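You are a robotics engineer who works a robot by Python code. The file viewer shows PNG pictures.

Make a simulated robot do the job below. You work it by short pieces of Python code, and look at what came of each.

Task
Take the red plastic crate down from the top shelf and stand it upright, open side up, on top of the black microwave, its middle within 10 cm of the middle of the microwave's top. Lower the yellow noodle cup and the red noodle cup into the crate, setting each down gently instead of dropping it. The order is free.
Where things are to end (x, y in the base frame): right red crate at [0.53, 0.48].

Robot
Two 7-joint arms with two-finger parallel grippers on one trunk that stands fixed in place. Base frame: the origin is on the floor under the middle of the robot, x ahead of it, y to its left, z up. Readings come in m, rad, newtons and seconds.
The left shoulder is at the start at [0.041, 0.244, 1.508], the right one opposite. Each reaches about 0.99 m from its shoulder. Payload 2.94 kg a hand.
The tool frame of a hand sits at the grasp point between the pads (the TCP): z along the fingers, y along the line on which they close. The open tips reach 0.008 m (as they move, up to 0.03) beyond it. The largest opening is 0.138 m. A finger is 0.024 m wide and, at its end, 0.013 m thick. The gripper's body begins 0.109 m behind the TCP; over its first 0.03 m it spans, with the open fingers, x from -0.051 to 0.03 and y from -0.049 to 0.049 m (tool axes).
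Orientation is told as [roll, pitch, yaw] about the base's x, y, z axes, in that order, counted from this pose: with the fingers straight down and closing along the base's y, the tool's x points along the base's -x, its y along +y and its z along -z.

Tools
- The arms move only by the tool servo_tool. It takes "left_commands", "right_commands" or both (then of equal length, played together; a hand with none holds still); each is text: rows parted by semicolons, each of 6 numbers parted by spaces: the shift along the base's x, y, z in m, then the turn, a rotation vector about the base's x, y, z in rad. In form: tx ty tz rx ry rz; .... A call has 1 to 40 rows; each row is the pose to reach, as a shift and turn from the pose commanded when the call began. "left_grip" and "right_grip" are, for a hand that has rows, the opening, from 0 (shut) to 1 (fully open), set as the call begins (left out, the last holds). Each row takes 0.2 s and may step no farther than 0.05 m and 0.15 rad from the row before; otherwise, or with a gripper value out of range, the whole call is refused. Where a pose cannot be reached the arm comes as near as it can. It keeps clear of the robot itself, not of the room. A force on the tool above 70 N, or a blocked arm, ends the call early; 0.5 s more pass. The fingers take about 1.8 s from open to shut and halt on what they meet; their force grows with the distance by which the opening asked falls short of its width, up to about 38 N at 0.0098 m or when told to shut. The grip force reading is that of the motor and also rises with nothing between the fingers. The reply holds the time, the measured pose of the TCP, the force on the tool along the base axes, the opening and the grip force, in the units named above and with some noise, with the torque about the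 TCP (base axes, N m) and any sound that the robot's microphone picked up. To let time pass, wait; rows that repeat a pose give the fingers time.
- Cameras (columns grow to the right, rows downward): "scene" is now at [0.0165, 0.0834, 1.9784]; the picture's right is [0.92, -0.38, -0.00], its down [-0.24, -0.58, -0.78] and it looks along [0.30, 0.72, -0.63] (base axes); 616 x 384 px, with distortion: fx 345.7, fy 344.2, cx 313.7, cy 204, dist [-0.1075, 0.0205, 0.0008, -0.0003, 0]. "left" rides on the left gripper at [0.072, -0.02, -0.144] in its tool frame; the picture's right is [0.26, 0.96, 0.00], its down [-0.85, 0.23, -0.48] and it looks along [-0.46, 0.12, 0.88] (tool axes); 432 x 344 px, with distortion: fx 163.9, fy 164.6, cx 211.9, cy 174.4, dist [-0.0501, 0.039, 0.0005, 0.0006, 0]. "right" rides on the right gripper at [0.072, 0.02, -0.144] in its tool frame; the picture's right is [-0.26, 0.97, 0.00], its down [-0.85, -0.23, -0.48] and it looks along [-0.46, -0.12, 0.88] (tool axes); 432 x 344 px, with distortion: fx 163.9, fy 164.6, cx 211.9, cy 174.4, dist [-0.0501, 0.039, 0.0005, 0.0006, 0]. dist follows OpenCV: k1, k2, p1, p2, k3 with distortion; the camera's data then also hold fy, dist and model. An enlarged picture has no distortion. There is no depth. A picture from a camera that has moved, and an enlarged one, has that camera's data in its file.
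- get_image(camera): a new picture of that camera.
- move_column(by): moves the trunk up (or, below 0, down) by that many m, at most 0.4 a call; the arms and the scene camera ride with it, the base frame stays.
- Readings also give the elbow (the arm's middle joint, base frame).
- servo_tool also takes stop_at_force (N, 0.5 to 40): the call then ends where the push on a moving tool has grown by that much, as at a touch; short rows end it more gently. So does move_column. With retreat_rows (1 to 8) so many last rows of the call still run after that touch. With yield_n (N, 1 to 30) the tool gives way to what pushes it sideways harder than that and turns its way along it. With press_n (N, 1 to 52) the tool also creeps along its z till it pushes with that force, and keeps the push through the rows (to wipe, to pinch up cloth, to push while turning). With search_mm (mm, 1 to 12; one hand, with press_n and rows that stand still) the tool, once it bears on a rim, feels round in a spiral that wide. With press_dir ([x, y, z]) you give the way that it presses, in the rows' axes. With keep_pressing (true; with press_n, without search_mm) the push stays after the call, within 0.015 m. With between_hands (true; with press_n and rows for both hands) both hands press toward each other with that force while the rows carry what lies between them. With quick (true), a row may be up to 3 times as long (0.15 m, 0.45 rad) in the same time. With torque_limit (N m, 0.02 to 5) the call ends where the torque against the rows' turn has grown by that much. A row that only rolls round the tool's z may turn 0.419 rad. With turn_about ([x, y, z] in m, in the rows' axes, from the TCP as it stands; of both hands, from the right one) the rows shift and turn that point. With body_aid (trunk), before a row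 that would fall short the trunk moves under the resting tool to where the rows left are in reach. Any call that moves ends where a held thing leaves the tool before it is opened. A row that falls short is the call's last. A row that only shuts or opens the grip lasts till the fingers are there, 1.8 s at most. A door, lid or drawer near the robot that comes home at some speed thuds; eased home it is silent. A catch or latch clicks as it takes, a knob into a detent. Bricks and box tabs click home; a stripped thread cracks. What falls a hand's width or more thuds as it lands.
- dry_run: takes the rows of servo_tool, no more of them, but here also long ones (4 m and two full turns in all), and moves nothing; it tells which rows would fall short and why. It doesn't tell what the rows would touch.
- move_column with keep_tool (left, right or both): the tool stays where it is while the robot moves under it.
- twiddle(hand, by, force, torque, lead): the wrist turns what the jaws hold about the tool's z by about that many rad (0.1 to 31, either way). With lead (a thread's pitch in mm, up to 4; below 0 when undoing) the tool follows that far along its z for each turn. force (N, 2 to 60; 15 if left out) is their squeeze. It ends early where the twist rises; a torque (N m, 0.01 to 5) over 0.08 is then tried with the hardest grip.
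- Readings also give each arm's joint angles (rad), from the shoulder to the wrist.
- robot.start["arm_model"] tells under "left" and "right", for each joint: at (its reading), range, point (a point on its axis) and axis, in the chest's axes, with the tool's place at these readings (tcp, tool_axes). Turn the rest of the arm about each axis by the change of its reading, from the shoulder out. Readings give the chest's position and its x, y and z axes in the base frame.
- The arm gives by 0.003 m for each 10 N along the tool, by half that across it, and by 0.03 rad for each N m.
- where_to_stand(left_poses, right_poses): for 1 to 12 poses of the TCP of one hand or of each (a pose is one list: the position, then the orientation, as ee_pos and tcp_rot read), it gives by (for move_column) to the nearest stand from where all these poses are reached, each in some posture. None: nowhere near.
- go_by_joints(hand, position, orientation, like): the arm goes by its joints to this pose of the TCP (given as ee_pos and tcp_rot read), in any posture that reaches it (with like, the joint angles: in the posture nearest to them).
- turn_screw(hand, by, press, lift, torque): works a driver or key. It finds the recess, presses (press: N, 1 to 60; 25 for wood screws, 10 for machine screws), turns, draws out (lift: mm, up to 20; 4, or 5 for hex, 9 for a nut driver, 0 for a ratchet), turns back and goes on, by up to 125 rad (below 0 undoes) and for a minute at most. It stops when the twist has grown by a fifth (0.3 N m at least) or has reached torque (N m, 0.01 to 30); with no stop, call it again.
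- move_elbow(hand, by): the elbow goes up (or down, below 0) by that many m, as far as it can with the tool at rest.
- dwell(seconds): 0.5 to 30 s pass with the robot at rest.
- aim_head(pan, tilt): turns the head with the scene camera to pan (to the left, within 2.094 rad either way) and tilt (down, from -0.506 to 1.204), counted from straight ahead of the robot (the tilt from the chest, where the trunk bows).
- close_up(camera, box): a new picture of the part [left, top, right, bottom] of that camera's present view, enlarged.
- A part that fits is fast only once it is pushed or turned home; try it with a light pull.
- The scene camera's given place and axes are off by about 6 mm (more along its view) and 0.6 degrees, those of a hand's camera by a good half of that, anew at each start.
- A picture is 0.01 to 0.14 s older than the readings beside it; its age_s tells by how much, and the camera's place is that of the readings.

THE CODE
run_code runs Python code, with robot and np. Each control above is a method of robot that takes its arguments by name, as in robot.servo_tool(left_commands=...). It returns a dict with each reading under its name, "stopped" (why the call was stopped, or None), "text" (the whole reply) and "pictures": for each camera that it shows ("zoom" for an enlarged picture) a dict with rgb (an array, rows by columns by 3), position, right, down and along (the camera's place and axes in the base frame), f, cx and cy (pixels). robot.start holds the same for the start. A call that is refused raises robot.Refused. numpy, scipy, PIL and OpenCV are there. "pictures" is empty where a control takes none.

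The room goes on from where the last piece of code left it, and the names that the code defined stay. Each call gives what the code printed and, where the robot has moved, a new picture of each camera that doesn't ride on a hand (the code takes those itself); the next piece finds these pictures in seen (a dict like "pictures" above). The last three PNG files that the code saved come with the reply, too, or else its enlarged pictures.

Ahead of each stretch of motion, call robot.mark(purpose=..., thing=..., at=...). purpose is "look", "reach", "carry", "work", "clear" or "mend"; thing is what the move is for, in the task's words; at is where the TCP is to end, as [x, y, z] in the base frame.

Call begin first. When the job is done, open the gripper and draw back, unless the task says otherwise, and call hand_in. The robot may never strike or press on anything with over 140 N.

Request:
begin()

```text
The code runs in /workdir/runs/start0.
time: 0.0
left_ee_pos: [0.5777, 0.2494, 1.3092]
left_tcp_rot: [0.001, 0.001, 0.001]
left_force: [0.4, -0.2, -0.1]
left_torque: [-0.02, 0.01, -0.02]
left_gripper_width: 0.1378
left_finger_force: 0.0
left_joint angles: [1.244, 1.056, -0.955, 1.854, 1.6, -1.745, 1.045]
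left_elbow: [0.3221, 0.4947, 1.5027]
right_ee_pos: [0.5765, -0.2492, 1.1219]
right_tcp_rot: [0.0, 0.001, -0.002]
right_force: [-0.2, 0.2, -0.2]
right_torque: [0.0, 0.02, -0.02]
right_gripper_width: 0.1382
right_finger_force: 0.1
right_joint angles: [1.101, 0.963, -1.18, 1.408, -1.707, 1.408, -2.491]
right_elbow: [0.3245, -0.4824, 1.4419]
trunk travel left (down, up): [-0.665, 0.069]
chest position: [0.0008, -0.0004, 1.4948]
chest axes: [[1.0, 0.0, -0.0016], [0.0, 1.0, 0.0], [0.0016, 0.0, 1.0]]
head pan, tilt: [1.176, 0.675]
at 0 s; pictures: scene
```

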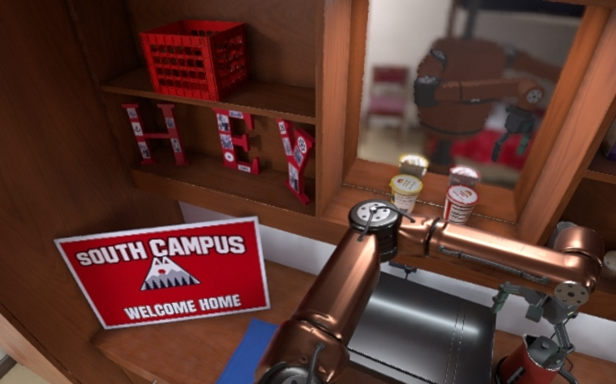

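```python
import json
s=robot.start
for k,v in s.items():
    if k!='pictures': print(k, v)
for k,p in s['pictures'].items():
    print(k,{a:b for a,b in p.items() if a!='rgb'})
from PIL import Image
def sv(p,name,scale=1):
    im=Image.fromarray(np.asarray(p['rgb']).astype(np.uint8))
    if scale!=1: im=im.resize((int(im.width*scale),int(im.height*scale)),Image.LANCZOS)
    im.save(name)
r=robot.get_image(camera='scene'); S0=r['pictures']['scene']; sv(S0,'s0.png',2)
r=robot.get_image(camera='left'); L0=r['pictures']['left']; sv(L0,'l0.png',2)
r=robot.get_image(camera='right'); R0=r['pictures']['right']; sv(R0,'r0.png',2)
```

```text
stopped None
text time: 0.0
left_ee_pos: [0.5777, 0.2494, 1.3092]
left_tcp_rot: [0.001, 0.001, 0.001]
left_force: [0.4, -0.2, -0.1]
left_torque: [-0.02, 0.01, -0.02]
left_gripper_width: 0.1378
left_finger_force: 0.0
left_joint angles: [1.244, 1.056, -0.955, 1.854, 1.6, -1.745, 1.045]
left_elbow: [0.3221, 0.4947, 1.5027]
right_ee_pos: [0.5765, -0.2492, 1.1219]
right_tcp_rot: [0.0, 0.001, -0.002]
right_force: [-0.2, 0.2, -0.2]
right_torque: [0.0, 0.02, -0.02]
right_gripper_width: 0.1382
right_finger_force: 0.1
right_joint angles: [1.101, 0.963, -1.18, 1.408, -1.707, 1.408, -2.491]
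right_elbow: [0.3245, -0.4824, 1.4419]
trunk travel left (down, up): [-0.665, 0.069]
chest position: [0.0008, -0.0004, 1.4948]
chest axes: [[1.0, 0.0, -0.0016], [0.0, 1.0, 0.0], [0.0016, 0.0, 1.0]]
head pan, tilt: [1.176, 0.675]
time 0.0
left_ee_pos [0.5777, 0.2494, 1.3092]
left_tcp_rot [0.001, 0.001, 0.001]
left_force [0.4, -0.2, -0.1]
left_torque [-0.02, 0.01, -0.02]
left_gripper_width 0.1378
left_finger_force 0.0
left_joint angles [1.244, 1.056, -0.955, 1.854, 1.6, -1.745, 1.045]
left_elbow [0.3221, 0.4947, 1.5027]
right_ee_pos [0.5765, -0.2492, 1.1219]
right_tcp_rot [0.0, 0.001, -0.002]
right_force [-0.2, 0.2, -0.2]
right_torque [0.0, 0.02, -0.02]
right_gripper_width 0.1382
right_finger_force 0.1
right_joint angles [1.101, 0.963, -1.18, 1.408, -1.707, 1.408, -2.491]
right_elbow [0.3245, -0.4824, 1.4419]
trunk travel left (down, up) [-0.665, 0.069]
chest position [0.0008, -0.0004, 1.4948]
chest axes [[1.0, 0.0, -0.0016], [0.0, 1.0, 0.0], [0.0016, 0.0, 1.0]]
head pan, tilt [1.176, 0.675]
arm_model {'left': {'at': [1.24407, 1.0561, -0.95452, 1.85424, 1.59994, -1.74481, 1.0451], 'range': [[-1.15192, 2.96706], [-0.40143, 2.56563], [-2.56563, 2.56563], [0.03491, 2.51327], [-2.86234, 2.86234], [-2.00713, 2.00713], [-3.00197, 3.00197]], 'point': [[0.0195, 0.1749, 0.0001], [0.0402, 0.2445, 0.0143], [0.1176, 0.3259, 0.0121], [0.3208, 0.4943, 0.0124], [0.4028, 0.4162, 0.0326], [0.5757, 0.249, 0.0737], [0.5758, 0.249, 0.0187]], 'axis': [[0.0001, -0.9553, -0.2955], [0.3207, -0.2799, 0.9049], [-0.689, -0.7245, 0.0201], [0.1139, -0.1357, -0.9842], [-0.4945, 0.8514, -0.1746], [-0.8646, -0.5024, -0.0012], [-0.0017, 0.0006, 1.0]], 'slides': [False, False, False, False, False, False, False], 'tcp': [0.5761, 0.2488, -0.1833], 'tool_axes': [[-1.0, -0.0007, -0.0017], [-0.0007, 1.0, -0.0007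], [0.0017, -0.0006, -1.0]]}, 'right': {'at': [1.10165, 0.96325, -1.18037, 1.40778, -1.70711, 1.40813, -2.49076], 'range': [[-1.15192, 2.96706], [-0.40143, 2.56563], [-2.56563, 2.56563], [0.03491, 2.51327], [-2.86234, 2.86234], [-2.00713, 2.00713], [-3.00197, 3.00197]], 'point': [[0.0195, -0.1749, 0.0001], [0.039, -0.2453, 0.0116], [0.1179, -0.3232, -0.0062], [0.3237, -0.4822, -0.052], [0.429, -0.4414, -0.074], [0.5738, -0.2487, -0.1118], [0.5738, -0.2487, -0.1668]], 'axis': [[-0.0001, -0.9553, 0.2955], [-0.4519, -0.2636, -0.8522], [0.7028, -0.6935, -0.1582], [0.2088, -0.0114, 0.9779], [0.785, 0.5982, -0.1607], [-0.6062, 0.7953, -0.0003], [0.0012, 0.0006, -1.0]], 'slides': [False, False, False, False, False, False, False], 'tcp': [0.5741, -0.2486, -0.3688], 'tool_axes': [[-1.0, -0.0003, -0.0012], [-0.0003, 1.0, 0.0006], [0.0012, 0.0006, -1.0]]}}
scene {'position': array([0.0165, 0.0834, 1.9784]), 'right': array([ 9.230e-01, -3.848e-01, -3.000e-04]), 'down': array([-0.241 , -0.5775, -0.78  ]), 'along': array([ 0.2999,  0.72  , -0.6258]), 'f': 345.7, 'cx': 313.7, 'cy': 204.0, 'fy': 344.2, 'dist': array([-0.1075,  0.0205,  0.0008, -0.0003,  0.    ]), 'model': 'radial', 'age_s': 0.109}
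right {'position': array([ 0.5013, -0.2292,  1.2678]), 'right': array([ 0.2616,  0.9652, -0.0019]), 'down': array([ 0.8491, -0.2292,  0.476 ]), 'along': array([ 0.459 , -0.1262, -0.8795]), 'f': 163.9, 'cx': 211.9, 'cy': 174.4, 'fy': 164.6, 'dist': array([-0.0501,  0.039 ,  0.0005,  0.0006,  0.    ]), 'model': 'radial', 'age_s': 0.094}
left {'position': array([0.5036, 0.2284, 1.4546]), 'right': array([-0.2643,  0.9645, -0.0015]), 'down': array([0.848 , 0.2331, 0.476 ]), 'along': array([ 0.4594,  0.1246, -0.8795]), 'f': 163.9, 'cx': 211.9, 'cy': 174.4, 'fy': 164.6, 'dist': array([-0.0501,  0.039 ,  0.0005,  0.0006,  0.    ]), 'model': 'radial', 'age_s': 0.118}
at 0 s; pictures: s0.png, l0.png, r0.png
```

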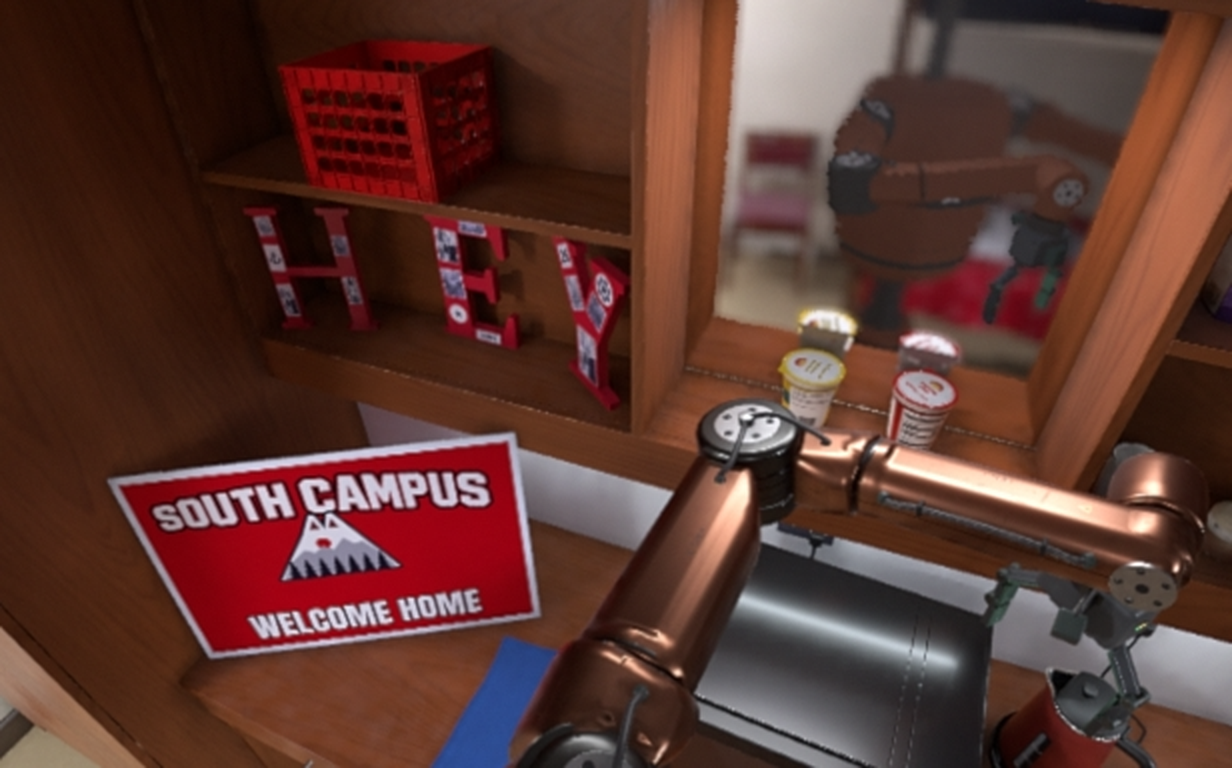

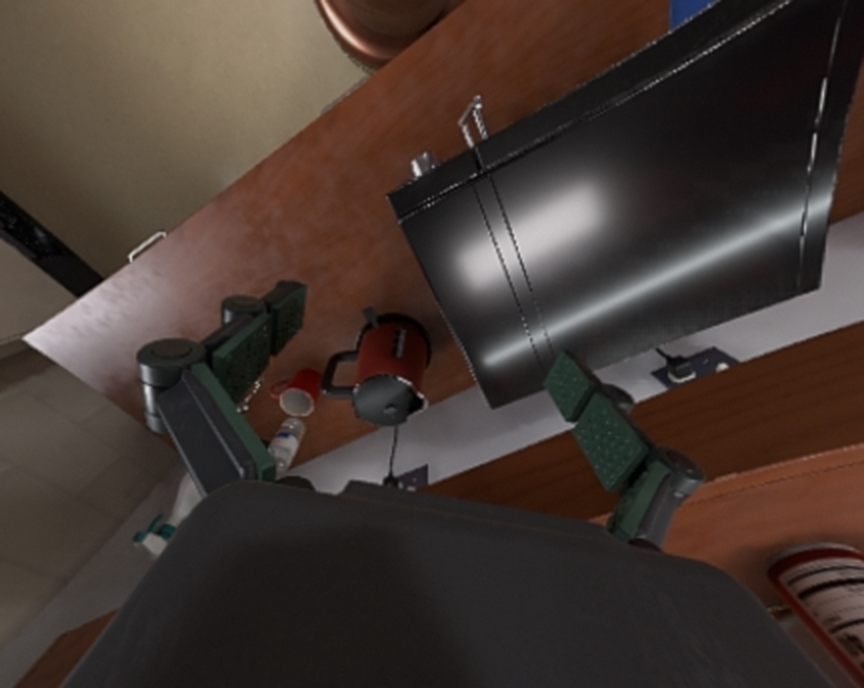

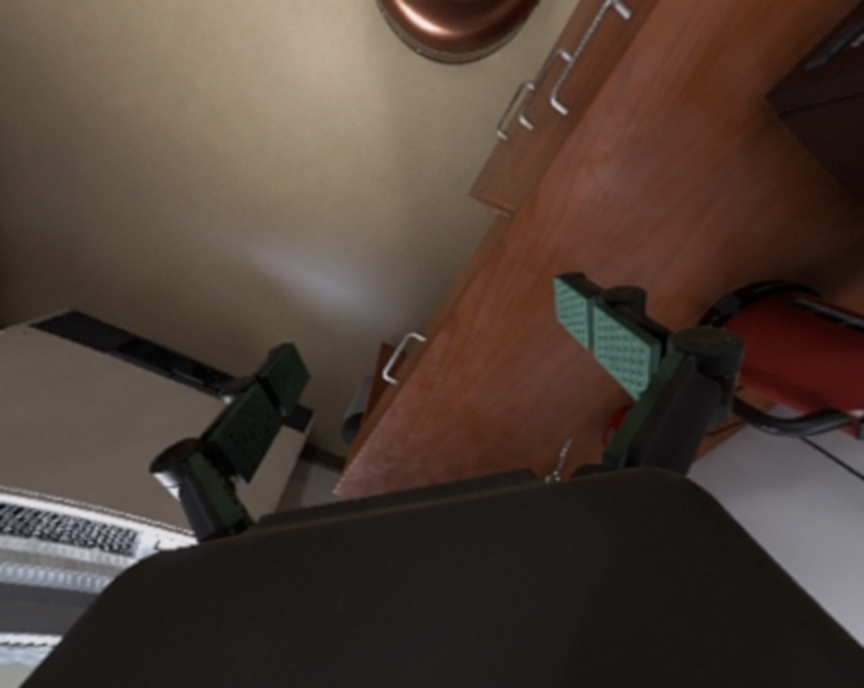

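```python
Z={}
def cu(cam,box,name):
    r=robot.close_up(camera=cam,box=box); p=r['pictures']['zoom']; Z[name]=p
    print(name,p['rgb'].shape,{a:b for a,b in p.items() if a!='rgb'})
    sv(p,name+'.png'); return p
cu('scene',[120,0,280,120],'crate0')
cu('scene',[370,140,500,240],'cups0')
cu('scene',[320,240,540,384],'mw0')
```

```text
crate0 (385, 616, 3) {'position': array([0.0165, 0.0834, 1.9784]), 'right': array([ 9.230e-01, -3.848e-01, -3.000e-04]), 'down': array([-0.241 , -0.5775, -0.78  ]), 'along': array([ 0.2999,  0.72  , -0.6258]), 'f': 979.7, 'cx': 651.4, 'cy': 625.8, 'age_s': 0.109}
cups0 (385, 616, 3) {'position': array([0.0165, 0.0834, 1.9784]), 'right': array([ 9.230e-01, -3.848e-01, -3.000e-04]), 'down': array([-0.241 , -0.5775, -0.78  ]), 'along': array([ 0.2999,  0.72  , -0.6258]), 'f': 1279.3, 'cx': -154.1, 'cy': 247.0, 'age_s': 0.109}
mw0 (385, 616, 3) {'position': array([0.0165, 0.0834, 1.9784]), 'right': array([ 9.230e-01, -3.848e-01, -3.000e-04]), 'down': array([-0.241 , -0.5775, -0.78  ]), 'along': array([ 0.2999,  0.72  , -0.6258]), 'f': 838.8, 'cx': 3.8, 'cy': -87.9, 'age_s': 0.109}
at 0 s; pictures: crate0.png, cups0.png, mw0.png
```

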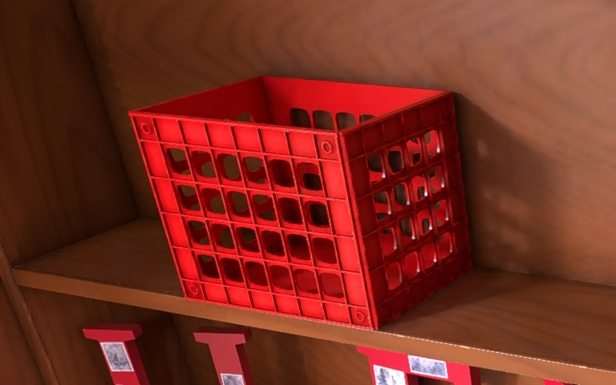

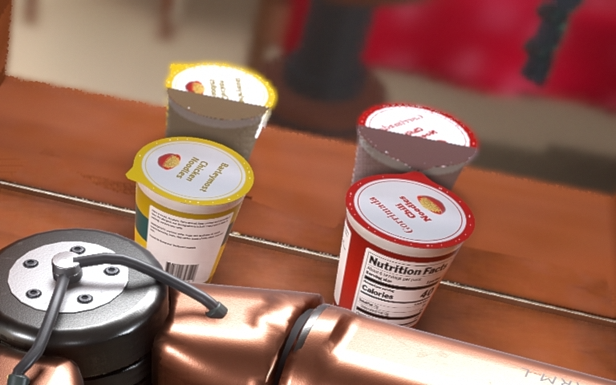

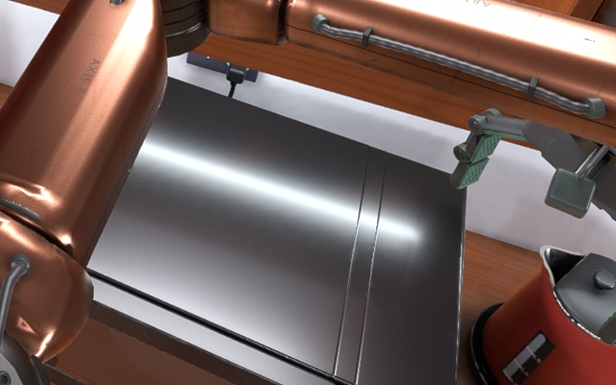

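```python
import cv2
from scipy.spatial.transform import Rotation as Rot
from scipy.optimize import least_squares
np.set_printoptions(precision=4,suppress=True,linewidth=150)
def camR(p):
    M=np.array([p['right'],p['down'],p['along']],float).T
    u,_,vt=np.linalg.svd(M); return u@vt
def K(p): return np.array([[p['f'],0,p['cx']],[0,p.get('fy',p['f']),p['cy']],[0,0,1.]])
def ray(p,uv):
    if 'dist' in p and p['dist'] is not None:
        xy=cv2.undistortPointsIter(np.array([[uv]],float),K(p),np.array(p['dist'],float),None,None,(cv2.TERM_CRITERIA_COUNT|cv2.TERM_CRITERIA_EPS,100,1e-9))[0,0]
    else:
        xy=((uv[0]-p['cx'])/p['f'],(uv[1]-p['cy'])/p.get('fy',p['f']))
    d=camR(p)@np.array([xy[0],xy[1],1.]); return np.array(p['position'],float),d/np.linalg.norm(d)
def proj(p,X):
    X=np.atleast_2d(np.array(X,float)); c=(X-np.array(p['position']))@camR(p)
    d=np.array(p['dist'],float) if p.get('dist') is not None else np.zeros(5)
    uv,_=cv2.projectPoints(c,np.zeros(3),np.zeros(3),K(p),d); return uv[:,0]
def onz(p,uv,z):
    o,d=ray(p,uv); return o+d*(z-o[2])/d[2]
def tri(*obs):
    A=np.zeros((3,3));b=np.zeros(3);rs=[]
    for p,uv in obs:
        o,d=ray(p,uv);M=np.eye(3)-np.outer(d,d);A+=M;b+=M@o;rs.append((o,M))
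    X=np.linalg.solve(A,b); return X,[round(float(np.linalg.norm(M@(X-o))),4) for o,M in rs]
print(tri((L0,(493/2,408/2)),(Z['mw0'],(466,181))))
cu('left',[180,40,300,140],'lmw1')
cu('left',[200,130,320,220],'lmw2')
cu('left',[320,0,432,200],'lmw3')
```

```text
(array([0.803 , 0.4291, 1.032 ]), [0.0036, 0.0036])
lmw1 (343, 432, 3) {'position': array([0.5036, 0.2284, 1.4546]), 'right': array([-0.2643,  0.9645, -0.0015]), 'down': array([0.848 , 0.2331, 0.476 ]), 'along': array([ 0.4594,  0.1246, -0.8795]), 'f': 552.3, 'cx': 120.1, 'cy': 458.7, 'age_s': 0.118}
lmw2 (343, 432, 3) {'position': array([0.5036, 0.2284, 1.4546]), 'right': array([-0.2643,  0.9645, -0.0015]), 'down': array([0.848 , 0.2331, 0.476 ]), 'along': array([ 0.4594,  0.1246, -0.8795]), 'f': 582.0, 'cx': 42.5, 'cy': 169.6, 'age_s': 0.118}
lmw3 (343, 432, 3) {'position': array([0.5036, 0.2284, 1.4546]), 'right': array([-0.2643,  0.9645, -0.0015]), 'down': array([0.848 , 0.2331, 0.476 ]), 'along': array([ 0.4594,  0.1246, -0.8795]), 'f': 285.0, 'cx': -62.2, 'cy': 298.0, 'age_s': 0.118}
at 0 s; pictures: lmw1.png, lmw2.png, lmw3.png
```

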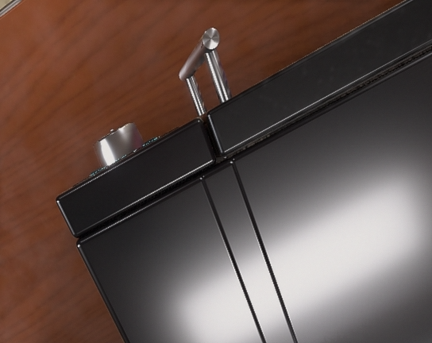

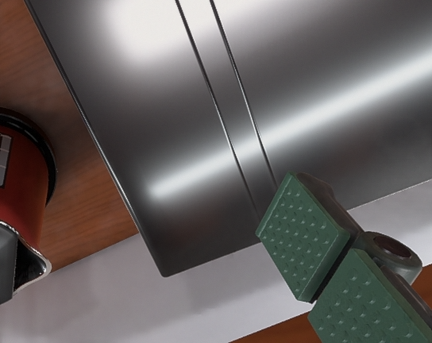

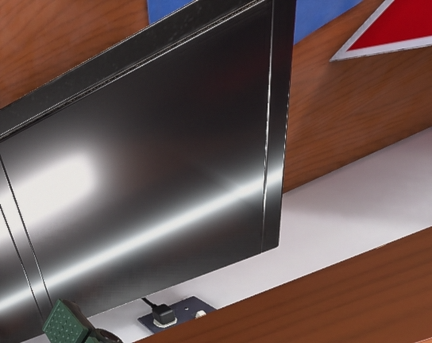

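```python
print(tri((Z['lmw2'],(163,277)),(Z['mw0'],(466,181))))
print(tri((Z['lmw1'],(232,162)),(Z['mw0'],(333,376))))
for z in (1.0,1.02,1.04):
    pts=[onz(Z['lmw1'],(57,200),z),onz(Z['lmw1'],(77,243),z),onz(Z['lmw2'],(163,277),z),onz(Z['lmw3'],(279,246),z),onz(Z['lmw3'],(296,0),z),onz(Z['lmw3'],(150,24),z)]
    print(z,np.array(pts))
    print('scene',onz(Z['mw0'],(466,181),z),onz(Z['mw0'],(457,380),z),onz(Z['mw0'],(170,77),z),onz(Z['mw0'],(92,301),z),onz(Z['mw0'],(280,383),z))
cu('scene',[380,330,500,384],'mw1')
cu('scene',[450,280,510,330],'mw2')
cu('right',[340,0,432,120],'rmw')
```

```text
(array([0.8213, 0.4374, 1.0104]), [0.0033, 0.0033])
(array([0.4852, 0.3019, 1.0416]), [0.0026, 0.0026])
1.0 [[0.5417 0.1893 1.    ]
 [0.5671 0.2106 1.    ]
 [0.8257 0.4392 1.    ]
 [0.4981 0.8091 1.    ]
 [0.2532 0.5887 1.    ]
 [0.3159 0.4385 1.    ]]
scene [0.8332 0.444  1.    ] [0.629  0.2586 1.    ] [0.5633 0.7492 1.    ] [0.2991 0.4914 1.    ] [0.4475 0.3309 1.    ]
1.02 [[0.54   0.191  1.02  ]
 [0.5643 0.2114 1.02  ]
 [0.8116 0.4299 1.02  ]
 [0.4983 0.7836 1.02  ]
 [0.2643 0.5729 1.02  ]
 [0.3241 0.4293 1.02  ]]
scene [0.8166 0.4366 1.02  ] [0.6164 0.255  1.02  ] [0.5521 0.7356 1.02  ] [0.2934 0.4831 1.02  ] [0.4386 0.3258 1.02  ]
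1.04 [[0.5384 0.1927 1.04  ]
 [0.5615 0.2122 1.04  ]
 [0.7974 0.4207 1.04  ]
 [0.4986 0.758  1.04  ]
 [0.2753 0.557  1.04  ]
 [0.3324 0.42   1.04  ]]
scene [0.7999 0.4292 1.04  ] [0.6039 0.2514 1.04  ] [0.5409 0.722  1.04  ] [0.2876 0.4747 1.04  ] [0.4298 0.3208 1.04  ]
mw1 (385, 616, 3) {'position': array([0.0165, 0.0834, 1.9784]), 'right': array([ 0.923 , -0.3848, -0.0003]), 'down': array([-0.241 , -0.5775, -0.78  ]), 'along': array([ 0.2999,  0.72  , -0.6258]), 'f': 1630.3, 'cx': -318.6, 'cy': -564.1, 'age_s': 0.109}
mw2 (385, 616, 3) {'position': array([0.0165, 0.0834, 1.9784]), 'right': array([ 0.923 , -0.3848, -0.0003]), 'down': array([-0.241 , -0.5775, -0.78  ]), 'along': array([ 0.2999,  0.72  , -0.6258]), 'f': 2423.1, 'cx': -903.9, 'cy': -546.3, 'age_s': 0.109}
rmw (343, 432, 3) {'position': array([ 0.5013, -0.2292,  1.2678]), 'right': array([ 0.2616,  0.9652, -0.0019]), 'down': array([ 0.8491, -0.2292,  0.476 ]), 'along': array([ 0.459 , -0.1262, -0.8795]), 'f': 479.2, 'cx': -277.0, 'cy': 496.2, 'age_s': 0.094}
at 0 s; pictures: mw1.png, mw2.png, rmw.png
```

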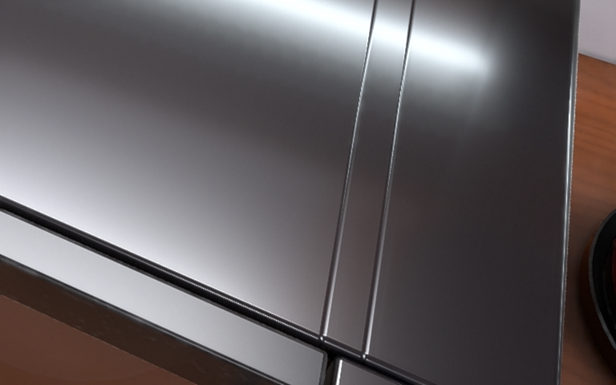

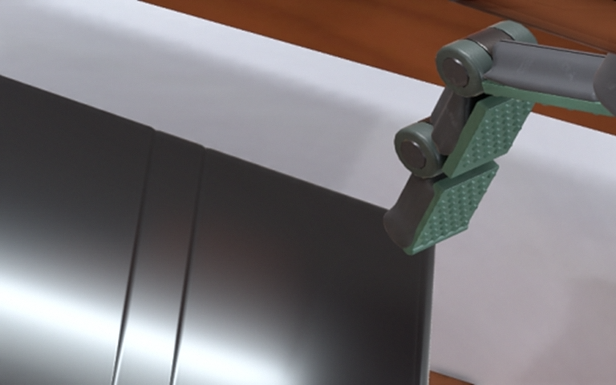

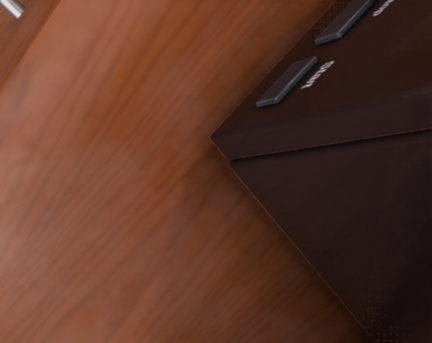

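```python
print(tri((Z['lmw1'],(232,162)),(Z['mw1'],(323,338))))
print(tri((Z['lmw1'],(203,178)),(Z['mw1'],(364,357))))
cu('left',[290,160,432,344],'lsh')
cu('scene',[280,140,420,280],'sh1')
cu('scene',[470,170,616,330],'sh2')
```

```text
(array([0.4853, 0.3014, 1.0428]), [0.0023, 0.0023])
(array([0.4992, 0.2856, 1.043 ]), [0.0018, 0.0018])
lsh (343, 432, 3) {'position': array([0.5036, 0.2284, 1.4546]), 'right': array([-0.2643,  0.9645, -0.0015]), 'down': array([0.848 , 0.2331, 0.476 ]), 'along': array([ 0.4594,  0.1246, -0.8795]), 'f': 307.1, 'cx': -57.1, 'cy': 27.3, 'age_s': 0.118}
sh1 (385, 616, 3) {'position': array([0.0165, 0.0834, 1.9784]), 'right': array([ 0.923 , -0.3848, -0.0003]), 'down': array([-0.241 , -0.5775, -0.78  ]), 'along': array([ 0.2999,  0.72  , -0.6258]), 'f': 933.0, 'cx': 208.0, 'cy': 175.9, 'age_s': 0.109}
sh2 (385, 616, 3) {'position': array([0.0165, 0.0834, 1.9784]), 'right': array([ 0.923 , -0.3848, -0.0003]), 'down': array([-0.241 , -0.5775, -0.78  ]), 'along': array([ 0.2999,  0.72  , -0.6258]), 'f': 753.6, 'cx': -196.4, 'cy': 81.6, 'age_s': 0.109}
at 0 s; pictures: lsh.png, sh1.png, sh2.png
```

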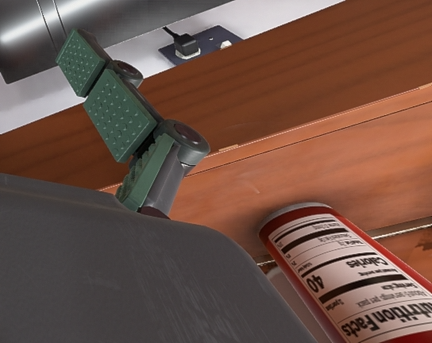

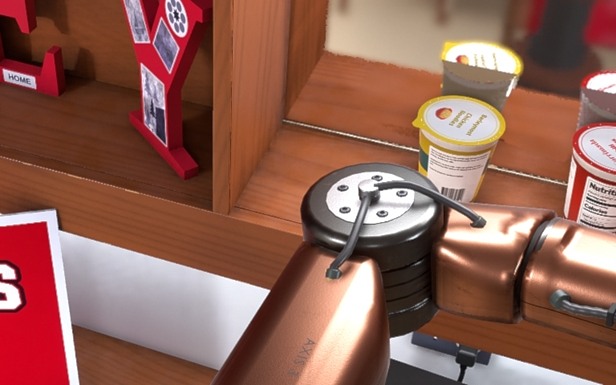

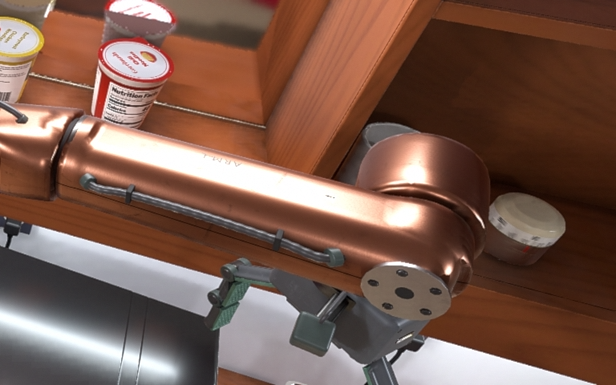

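```python
cu('left',[375,265,432,344],'lcup')
cu('scene',[420,175,500,230],'scup')
cu('scene',[370,165,440,220],'scupy')
```

```text
lcup (343, 432, 3) {'position': array([0.5036, 0.2284, 1.4546]), 'right': array([-0.2643,  0.9645, -0.0015]), 'down': array([0.848 , 0.2331, 0.476 ]), 'along': array([ 0.4594,  0.1246, -0.8795]), 'f': 744.4, 'cx': -614.4, 'cy': -389.9, 'age_s': 0.118}
scup (385, 616, 3) {'position': array([0.0165, 0.0834, 1.9784]), 'right': array([ 0.923 , -0.3848, -0.0003]), 'down': array([-0.241 , -0.5775, -0.78  ]), 'along': array([ 0.2999,  0.72  , -0.6258]), 'f': 2332.5, 'cx': -704.3, 'cy': 203.6, 'age_s': 0.109}
scupy (385, 616, 3) {'position': array([0.0165, 0.0834, 1.9784]), 'right': array([ 0.923 , -0.3848, -0.0003]), 'down': array([-0.241 , -0.5775, -0.78  ]), 'along': array([ 0.2999,  0.72  , -0.6258]), 'f': 2368.7, 'cx': -325.4, 'cy': 273.2, 'age_s': 0.109}
at 0 s; pictures: lcup.png, scup.png, scupy.png
```

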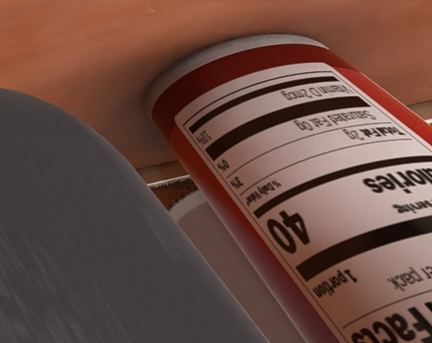

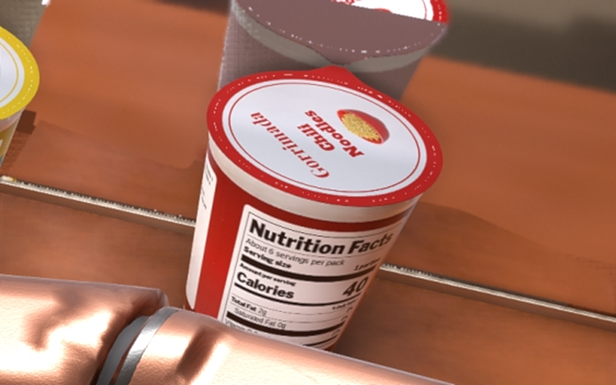

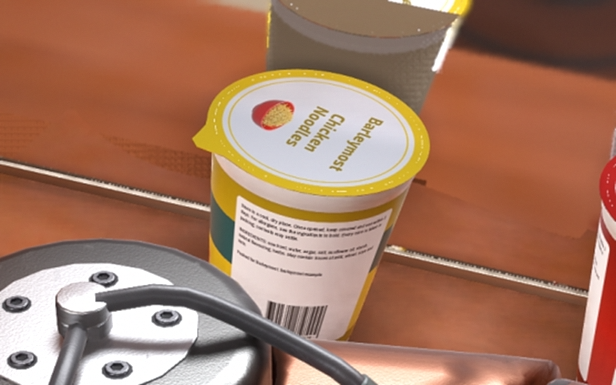

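```python
print('40',tri((Z['lcup'],(288,234)),(Z['scup'],(356,288))))
print('s of calories',tri((Z['lcup'],(371,186)),(Z['scup'],(290,295))))
print('2g',tri((Z['lcup'],(359,140)),(Z['scup'],(265,310))))
def plane(p,a,b):
    o,d1=ray(p,a);_,d2=ray(p,b);n=np.cross(d1,d2);n/=np.linalg.norm(n);return n,n@o
def onplane(p,uv,n,c):
    o,d=ray(p,uv);return o+d*(c-n@o)/(n@d)
n1,c1=plane(Z['lsh'],(212,154),(430,86))
for uv,p in [((230,214),Z['sh1']),((300,236),Z['sh1']),((0,158),Z['sh1']),((150,228),Z['sh2']),((600,325),Z['sh2'])]:
    print(onplane(p,uv,n1,c1))
print('lower edge')
n2,c2=plane(Z['lsh'],(0,135),(345,0))
for uv,p in [((60,230),Z['sh1']),((265,288),Z['sh1']),((600,366),Z['sh1']),((40,226),Z['sh2']),((600,382),Z['sh2'])]:
    print(onplane(p,uv,n2,c2))
for z in (1.3,):
  a=onz(Z['sh1'],(60,230),z);b=onz(Z['sh2'],(600,382),z);print(a,b,np.degrees(np.arctan2(*(a-b)[1::-1])))
```

```text
40 (array([0.7154, 0.5991, 1.3347]), [0.0003, 0.0003])
s of calories (array([0.6883, 0.6081, 1.3321]), [0.0011, 0.0011])
2g (array([0.6827, 0.6132, 1.321 ]), [0.0015, 0.0015])
[0.3522 0.8233 1.2705]
[0.4053 0.7512 1.2783]
[0.1283 1.0077 1.2873]
[0.5751 0.4388 1.3373]
[0.9742 0.1849 1.2762]
lower edge
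[0.1934 1.0313 1.1276]
[0.4055 0.8286 1.1234]
[0.9069 0.6978 0.8841]
[0.6187 0.625  1.119 ]
[1.1471 0.1631 1.08  ]
[0.1576 0.8392 1.3   ] [0.8703 0.1436 1.3   ] 135.69446195299088
at 0 s; pictures: none, as the robot has not moved
```

```python
nw=np.array([0.748,0.664,0]);nw/=np.linalg.norm(nw)
for uv in [(129,112),(338,133),(377,329),(185,298)]:
    print(onplane(Z['crate0'],uv,nw,0.81))
robot.mark(purpose='look',thing='red plastic crate',at=[0.578,0.249,1.309])
r=robot.aim_head(pan=1.40,tilt=0.25);print(r['text'])
S1=robot.get_image(camera='scene')['pictures']['scene'];sv(S1,'s1.png',2)
print({a:b for a,b in S1.items() if a!='rgb'})
```

```text
[-0.0473  1.2734  1.7686]
[0.1269 1.0772 1.7738]
[0.1296 1.0742 1.5936]
[-0.0474  1.2735  1.5826]
time: 1.3
left_ee_pos: [0.5777, 0.2494, 1.3092]
left_tcp_rot: [0.001, 0.001, 0.001]
left_force: [-0.6, 0.4, -0.9]
left_torque: [-0.01, 0.03, -0.01]
left_gripper_width: 0.1378
left_finger_force: 0.1
left_joint angles: [1.244, 1.056, -0.955, 1.854, 1.6, -1.745, 1.045]
left_elbow: [0.3221, 0.4947, 1.5027]
right_ee_pos: [0.5765, -0.2491, 1.1219]
right_tcp_rot: [0.0, 0.001, -0.002]
right_force: [0.2, 0.6, -0.5]
right_torque: [0.01, -0.03, 0.02]
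right_gripper_width: 0.1382
right_finger_force: 0.0
right_joint angles: [1.101, 0.963, -1.18, 1.408, -1.707, 1.408, -2.491]
right_elbow: [0.3245, -0.4824, 1.4419]
trunk travel left (down, up): [-0.665, 0.069]
chest position: [0.0009, -0.0004, 1.4948]
chest axes: [[1.0, 0.0, -0.0016], [0.0, 1.0, 0.0], [0.0016, 0.0, 1.0]]
head pan, tilt: [1.4, 0.25]
{'position': array([-0.0015,  0.0976,  2.0195]), 'right': array([ 0.9855, -0.1694, -0.0003]), 'down': array([-0.0421, -0.2431, -0.9691]), 'along': array([ 0.1641,  0.9551, -0.2467]), 'f': 345.7, 'cx': 313.7, 'cy': 204.0, 'fy': 344.2, 'dist': array([-0.1075,  0.0205,  0.0008, -0.0003,  0.    ]), 'model': 'radial', 'age_s': 0.122}
at 1 s; pictures: scene, s1.png
```

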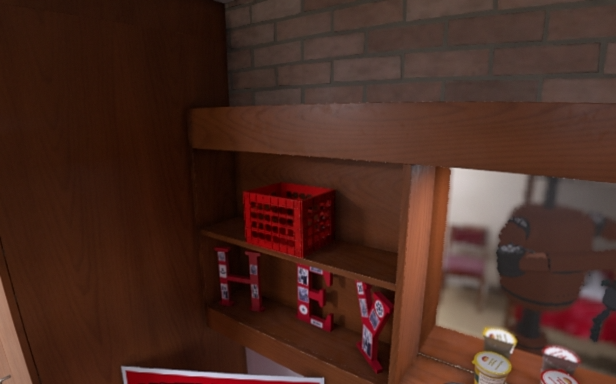

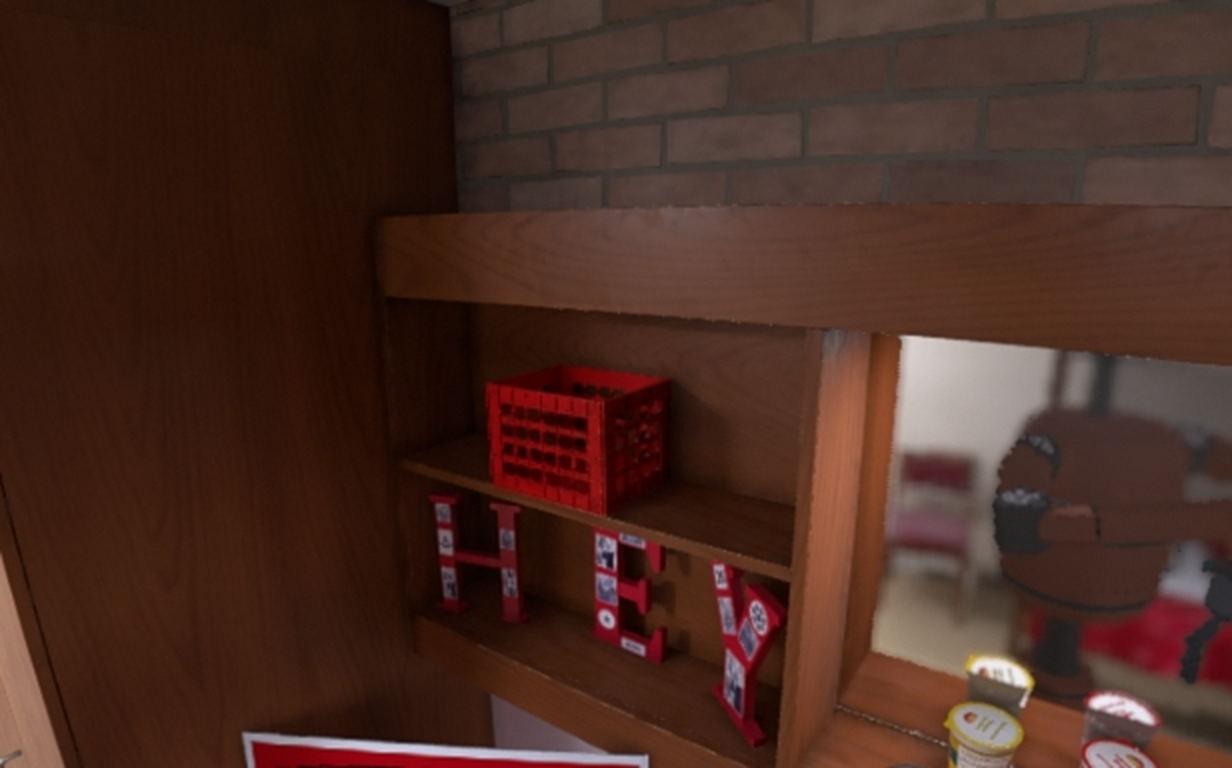

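```python
cu('scene',[230,170,350,262],'crate1')
cu('scene',[180,95,460,300],'bay1')
cu('scene',[370,250,616,384],'sill1')
```

```text
crate1 (385, 616, 3) {'position': array([-0.0015,  0.0976,  2.0195]), 'right': array([ 0.9855, -0.1694, -0.0003]), 'down': array([-0.0421, -0.2431, -0.9691]), 'along': array([ 0.1641,  0.9551, -0.2467]), 'f': 1428.6, 'cx': 407.0, 'cy': 142.3, 'age_s': 0.122}
bay1 (385, 616, 3) {'position': array([-0.0015,  0.0976,  2.0195]), 'right': array([ 0.9855, -0.1694, -0.0003]), 'down': array([-0.0421, -0.2431, -0.9691]), 'along': array([ 0.1641,  0.9551, -0.2467]), 'f': 627.4, 'cx': 295.5, 'cy': 205.1, 'age_s': 0.122}
sill1 (385, 616, 3) {'position': array([-0.0015,  0.0976,  2.0195]), 'right': array([ 0.9855, -0.1694, -0.0003]), 'down': array([-0.0421, -0.2431, -0.9691]), 'along': array([ 0.1641,  0.9551, -0.2467]), 'f': 757.5, 'cx': -124.1, 'cy': -79.1, 'age_s': 0.122}
at 1 s; pictures: crate1.png, bay1.png, sill1.png
```

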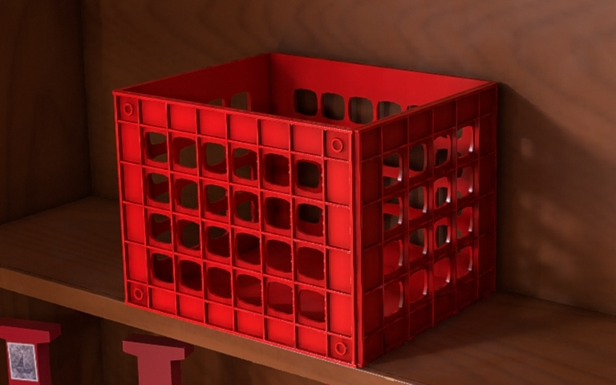

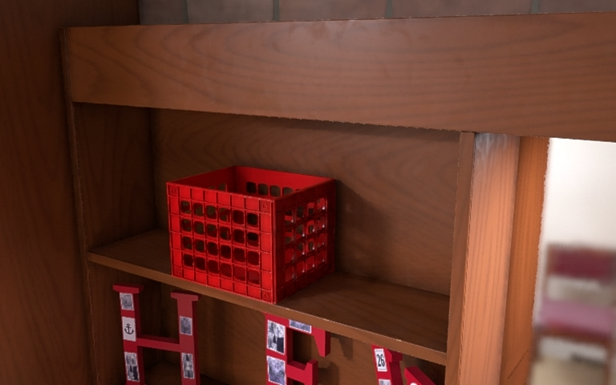

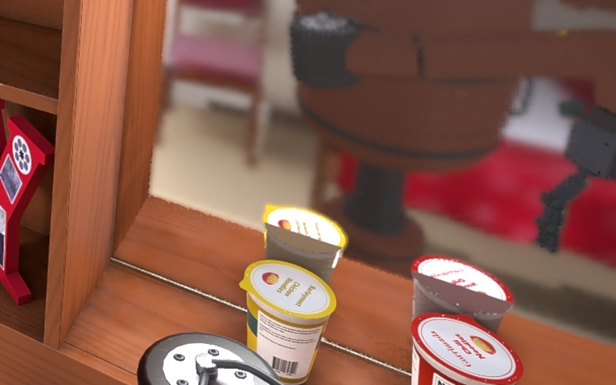

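```python
# corners: (a along left from front-right, b depth, c height)
obs=[('crate0',(0,0,1),(338,133)),('crate0',(1,0,1),(129,112)),('crate0',(1,1,1),(264,75)),('crate0',(0,1,1),(453,92)),('crate0',(0,0,0),(377,330)),('crate0',(1,0,0),(185,298)),('crate0',(0,1,0),(472,268)),
('crate1',(0,0,1),(356,131)),('crate1',(1,0,1),(113,92)),('crate1',(1,1,1),(271,52)),('crate1',(0,1,1),(499,83)),('crate1',(0,0,0),(360,368)),('crate1',(1,0,0),(125,304)),('crate1',(0,1,0),(496,290))]
def boxpt(q,abc):
    x,y,z,th,W,D,H=q[:7]
    n=np.array([np.cos(th),np.sin(th),0]);u=np.array([-np.sin(th),np.cos(th),0])
    return np.array([x,y,z])+u*W*abc[0]+n*D*abc[1]+np.array([0,0,H*abc[2]])
def res(q,w):
    r=[]
    for nm,abc,uv in obs: r+=list(proj(Z[nm],boxpt(q,abc))[0]-uv)
    r.append(w*(nw@q[:3]-0.81));return r
for w in (0,1000):
    s=least_squares(res,[0.13,1.07,1.59,0.72,0.26,0.2,0.18],args=(w,));print(s.x,np.degrees(s.x[3]),np.round(s.fun,1),nw@s.x[:3])
uw=np.array([-nw[1],nw[0],0])
def W(X): X=np.array(X);return np.array([X@nw,X@uw,X[2]])
for nm,uv in [('fascia L',(72,102)),('fascia R',(474,133)),('fasc RR',(612,143)),('shelf L',(88,252)),('shelf R',(446,354)),('post top',(460,133)),('post top r',(474,134)),('fasc top L',(68,28)),('fasc top R',(610,11))]:
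    print(nm,W(onplane(Z['bay1'],uv,nw,0.80)))
for nm,uv in [('post bottom l',(213,210)),('post bottom r',(229,214)),('l',(0,158)),('r',(300,236))]:
    print(nm,W(onplane(Z['sh1'],uv,nw,0.80)))
print(W(onplane(Z['lsh'],(212,154),nw,0.80)),W(onplane(Z['lsh'],(430,86),nw,0.80)),W(onplane(Z['lsh'],(0,135),nw,0.80)),W(onplane(Z['lsh'],(345,0),nw,0.80)))
```

```text
[0.134  1.1116 1.5794 0.808  0.2495 0.207  0.1879] 46.29399724778968 [ 3.5 -1.   1.4 -0.8  0.6 -0.1  1.5 -1.6  0.1 -1.3  1.4 -0.4  2.3 -1.9 -0.8  0.7 -0.8 -0.3 -0.6  1.2 -1.3  0.5 -2.5  0.8 -1.6  0.3 -1.5  1.2  0. ] 0.8381428044690994
[0.1294 1.0751 1.5945 0.808  0.2405 0.1997 0.1811] 46.29691920406893 [ 2.8 -1.9  0.8 -1.7  0.1 -0.9  1.  -2.5 -0.5 -2.2  0.8 -1.3  1.8 -2.8 -0.4  1.8 -0.4  0.6 -0.2  2.  -0.9  1.4 -2.2  1.7 -1.2  1.1 -1.2  1.9  0.5] 0.8105124350758738
fascia L [0.8    1.2563 1.9059]
fascia R [0.8    0.3825 1.9153]
fasc RR [0.8    0.2269 1.9176]
shelf L [0.8   1.245 1.581]
shelf R [0.8    0.4003 1.6117]
post top [0.8    0.4007 1.9137]
post top r [0.8    0.3824 1.914 ]
fasc top L [0.8    1.2475 2.0534]
fasc top R [0.8    0.2444 2.054 ]
post bottom l [0.8    0.3989 1.2779]
post bottom r [0.8    0.3787 1.2795]
l [0.8    0.6995 1.2525]
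r [0.8    0.2921 1.28  ]
[ 0.8    -0.0649  1.2914] [0.8    0.0779 1.2866] [ 0.8    -0.2263  1.2079] [0.8    0.126  1.1863]
at 1 s; pictures: none, as the robot has not moved
```

```python
for ang in (42,43,44,45,46):
    a=np.radians(ang);nw=np.array([np.cos(a),np.sin(a),0]);uw=np.array([-nw[1],nw[0],0])
    c=0.81
    f=lambda p,uv:round(onplane(p,uv,nw,c)[2],4)
    print(ang,'shelf',f(Z['bay1'],(88,252)),f(Z['bay1'],(446,354)),'S0 shelf',f(S0,(204/2,172/2)),f(S0,(631/2,236/2)),'sill',f(S0,(262/2,336/2)),f(Z['sh1'],(0,158)),f(Z['sh1'],(229,214)),f(Z['sh2'],(600,325)),'left cam',f(Z['lsh'],(212,154)),f(Z['lsh'],(430,86)),'low',f(Z['lsh'],(0,135)),f(Z['lsh'],(345,0)),f(Z['sh1'],(60,230)),f(Z['sh1'],(265,288)),f(Z['sh2'],(600,382)))
```

```text
42 shelf 1.5803 1.6077 S0 shelf 1.5764 1.6032 sill 1.2239 1.2475 1.2725 1.3101 left cam 1.2851 1.2808 low 1.1973 1.1774 1.1541 1.1731 1.2325
43 shelf 1.5927 1.6114 S0 shelf 1.5877 1.6066 sill 1.2453 1.2592 1.2786 1.3023 left cam 1.2844 1.2815 low 1.1935 1.1794 1.1658 1.1791 1.223
44 shelf 1.6042 1.615 S0 shelf 1.5984 1.6099 sill 1.2653 1.2704 1.2844 1.2939 left cam 1.2835 1.2822 low 1.1894 1.1812 1.1769 1.1848 1.2129
45 shelf 1.6151 1.6184 S0 shelf 1.6083 1.613 sill 1.284 1.281 1.2898 1.2852 left cam 1.2824 1.2826 low 1.185 1.1827 1.1875 1.1902 1.2023
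46 shelf 1.6253 1.6216 S0 shelf 1.6177 1.6159 sill 1.3016 1.291 1.295 1.2759 left cam 1.2812 1.2829 low 1.1803 1.1839 1.1976 1.1952 1.1911
at 1 s; pictures: none, as the robot has not moved
```

```python
a=np.radians(45.2);nw=np.array([np.cos(a),np.sin(a),0]);uw=np.array([-nw[1],nw[0],0]);ez=np.array([0,0,1.])
def B(N,U,z): return nw*N+uw*U+ez*z
R00=np.diag([-1.,1,-1])
def Rof(rpy): return Rot.from_euler('xyz',rpy).as_matrix()@R00
def rpyof(R): return Rot.from_matrix(R@R00).as_euler('xyz')
def Rtool(yaw_deg,down_deg): return Rof([0,-np.radians(90-down_deg),np.radians(yaw_deg)])
print(Rtool(45,30))
for down in (15,20,25,30,35,45):
  for yaw in (46,56):
    for N in (0.87,0.89,0.91):
        p=B(N,0.65,1.775)
        r=robot.where_to_stand(left_poses=[list(p)+list(rpyof(Rtool(yaw,down)))])
        print(down,yaw,N,r['text'][:150].replace('\n',' '))
```

```text
[[-0.3536 -0.7071  0.6124]
 [-0.3536  0.7071  0.6124]
 [-0.866   0.     -0.5   ]]
15 46 0.87 by: None
15 46 0.89 by: None
15 46 0.91 by: None
15 56 0.87 by: None
15 56 0.89 by: None
15 56 0.91 by: None
20 46 0.87 by: None
20 46 0.89 by: None
20 46 0.91 by: None
20 56 0.87 by: None
20 56 0.89 by: None
20 56 0.91 by: None
25 46 0.87 by: None
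25 46 0.89 by: None
25 46 0.91 by: None
25 56 0.87 by: None
25 56 0.89 by: None
25 56 0.91 by: None
30 46 0.87 by: None
30 46 0.89 by: None
30 46 0.91 by: None
30 56 0.87 by: None
30 56 0.89 by: None
30 56 0.91 by: None
35 46 0.87 by: None
35 46 0.89 by: None
35 46 0.91 by: None
35 56 0.87 by: None
35 56 0.89 by: None
35 56 0.91 by: None
45 46 0.87 by: None
45 46 0.89 by: None
45 46 0.91 by: None
45 56 0.87 by: None
45 56 0.89 by: None
45 56 0.91 by: None
at 1 s; pictures: scene
```

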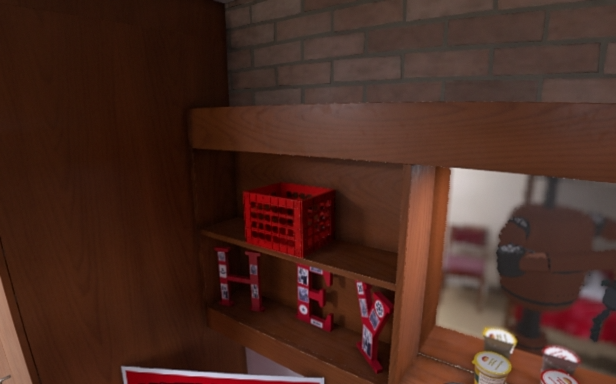

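```python
AM=robot.start['arm_model']
def fk(q,hand='left',chest=np.array([0.0008,-0.0004,1.4948]),full=False):
    m=AM[hand];R=np.eye(3);t=np.zeros(3);pts=[];axs=[]
    for i in range(7):
        p=np.array(m['point'][i]);ax=np.array(m['axis'][i]);ax=ax/np.linalg.norm(ax)
        pts.append(R@p+t+chest);axs.append(R@ax)
        Ri=Rot.from_rotvec(ax*(q[i]-m['at'][i])).as_matrix()
        t=R@(p-Ri@p)+t;R=R@Ri
    T=np.array(m['tool_axes']).T;u,_,vt=np.linalg.svd(T);T=u@vt
    P=R@np.array(m['tcp'])+t+chest
    return (P,R@T,np.array(pts),np.array(axs)) if full else (P,R@T)
CH=np.array([0.0008,-0.0004,1.4948+0.069])
def ik(p,R,q0,hand='left',chest=CH,reg=1e-3):
    lo,hi=np.array(AM[hand]['range']).T
    def f(q):
        P,RR=fk(q,hand,chest);return np.r_[P-p,0.3*Rot.from_matrix(RR@R.T).as_rotvec(),reg*(q-q0)]
    s=least_squares(f,np.clip(q0,lo+.021,hi-.021),bounds=(lo+0.02,hi-0.02));return s.x,np.linalg.norm(s.fun[:6])
q0=np.array(AM['left']['at'])
P,R,pts,axs=fk(q0,full=True);print(P,pts, np.linalg.norm(pts[3]-pts[1]),np.linalg.norm(pts[5]-pts[3]))
for q4 in (0.035,0.1,0.2,0.3,0.4,0.6):
    q=q0.copy();q[3]=q4;pts=fk(q,full=True)[2];print(q4,np.linalg.norm(pts[5]-pts[1]))
for down in (0,15,30):
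  for yaw in (46,60,80):
    q,e=ik(B(0.87,0.65,1.775),Rtool(yaw,down),q0);print(down,yaw,q,round(e,4))
for N,U,z,yaw,down in [(0.87,0.65,1.775,80,0),(0.83,0.65,1.70,90,0),(0.87,0.65,1.775,46,0),(0.8,0.6,1.775,46,20),(0.82,0.62,1.775,46,20),(0.84,0.64,1.775,46,20),(0.7,0.5,1.775,46,20)]:
    print(N,U,z,yaw,down,robot.where_to_stand(left_poses=[list(B(N,U,z))+list(rpyof(Rtool(yaw,down)))])['text'])
```

```text
[0.5769 0.2484 1.3115] [[0.0203 0.1745 1.4949]
 [0.041  0.2441 1.5091]
 [0.1184 0.3255 1.5069]
 [0.3216 0.4939 1.5072]
 [0.4036 0.4158 1.5274]
 [0.5765 0.2486 1.5685]
 [0.5766 0.2486 1.5135]] 0.3756860524427278 0.359031739544013
0.035 0.7251214336450313
0.1 0.7285831174065915
0.2 0.7324059927893539
0.3 0.7343992010891268
0.4 0.7345577524622708
0.6 0.7293738906596884
0 46 [ 2.0397  2.4369 -1.5091  1.1395  1.667  -0.5885 -0.3065] 0.0
0 60 [ 1.8383  2.4802 -1.6879  1.3353  0.8855 -0.3719  0.6846] 0.0
0 80 [ 1.5977  2.4021 -1.7193  1.3758  0.3298 -0.668   1.4492] 0.0
15 46 [ 1.8146  2.2903 -1.2993  0.9213  1.6718 -0.8947 -0.2978] 0.0
15 60 [ 1.5661  2.3823 -1.4125  1.2021  1.3795 -0.6685  0.3272] 0.0
15 80 [ 1.3596  2.3408 -1.4306  1.3003  0.8985 -0.8042  1.0313] 0.0
30 46 [ 1.0403  2.0252 -0.3351  0.4075  1.4814 -1.2406 -0.4539] 0.0103
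30 60 [ 1.4267  2.1549 -1.0345  0.8083  1.4424 -1.0965  0.0414] 0.0
30 80 [ 1.2522  2.1684 -1.0896  0.9836  1.1855 -1.1035  0.612 ] 0.0
solution.py:74: UserWarning: Gimbal lock detected. Setting third angle to zero since it is not possible to uniquely determine all angles.
0.87 0.65 1.775 80 0 by: 0.0
0.83 0.65 1.7 90 0 by: 0.0
0.87 0.65 1.775 46 0 by: None
0.8 0.6 1.775 46 20 by: 0.0
0.82 0.62 1.775 46 20 by: None
0.84 0.64 1.775 46 20 by: None
0.7 0.5 1.775 46 20 by: 0.0
at 1 s; pictures: scene
```

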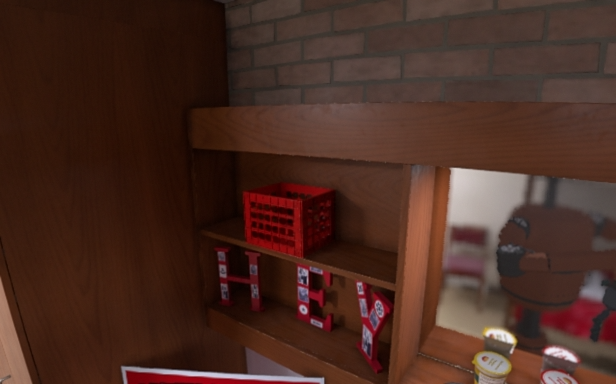

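```python
import warnings;warnings.filterwarnings('ignore')
def state():
    return robot.get_image(camera='left')
def cur(r=None,hand='left'):
    r=r or state(); return np.array(r[hand+'_ee_pos']),Rof(r[hand+'_tcp_rot'])
r=state();print(r.keys())
CP=np.array([0.5777,0.2494,1.3092]);CR=Rof([0.001,0.001,0.001])
def rows(poses,p0=None,R0=None):
    p0=CP if p0 is None else p0;R0=CR if R0 is None else R0
    return '; '.join(' '.join('%.5f'%v for v in np.r_[p-p0,Rot.from_matrix(R@R0.T).as_rotvec()]) for p,R in poses)
for down in (0,20,30):
    R=Rtool(46,down)
    poses=[(B(0.6,0.2,1.55),Rtool(40,45)),(B(0.7,0.6,1.8),R),(B(0.75,0.65,1.8),R),(B(0.8,0.65,1.8),R),(B(0.85,0.65,1.79),R),(B(0.87,0.65,1.775),R),(B(0.90,0.65,1.775),R)]
    print(down,robot.dry_run(left_commands=rows(poses))['text'])
```

```text
dict_keys(['stopped', 'text', 'taken', 'pictures'])
0 left hand would fall short: row 1, 2 (row 1: joint 2, 4 at its end (1 is at the shoulder); short by 0.183 m and 0.384 rad; another posture of the arm reaches the last pose; with body_aid the robot looks for a place from which the rows are in reach)
20 left hand would fall short: row 1, 2, 5, 6, 7 (row 1: joint 2, 4 at its end (1 is at the shoulder); short by 0.183 m and 0.384 rad; no clear posture reaches the last pose from here; it does with the tool turned by [0.349, -0.175, 0.349] rad about the base axes; with body_aid the robot looks for a place from which the rows are in reach)
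30 left hand would fall short: row 1, 2, 4, 5, 6, 7 (row 1: joint 2, 4 at its end (1 is at the shoulder); short by 0.183 m and 0.384 rad; no clear posture reaches the last pose from here; with body_aid the robot looks for a place from which the rows are in reach)
at 1 s; pictures: scene
```

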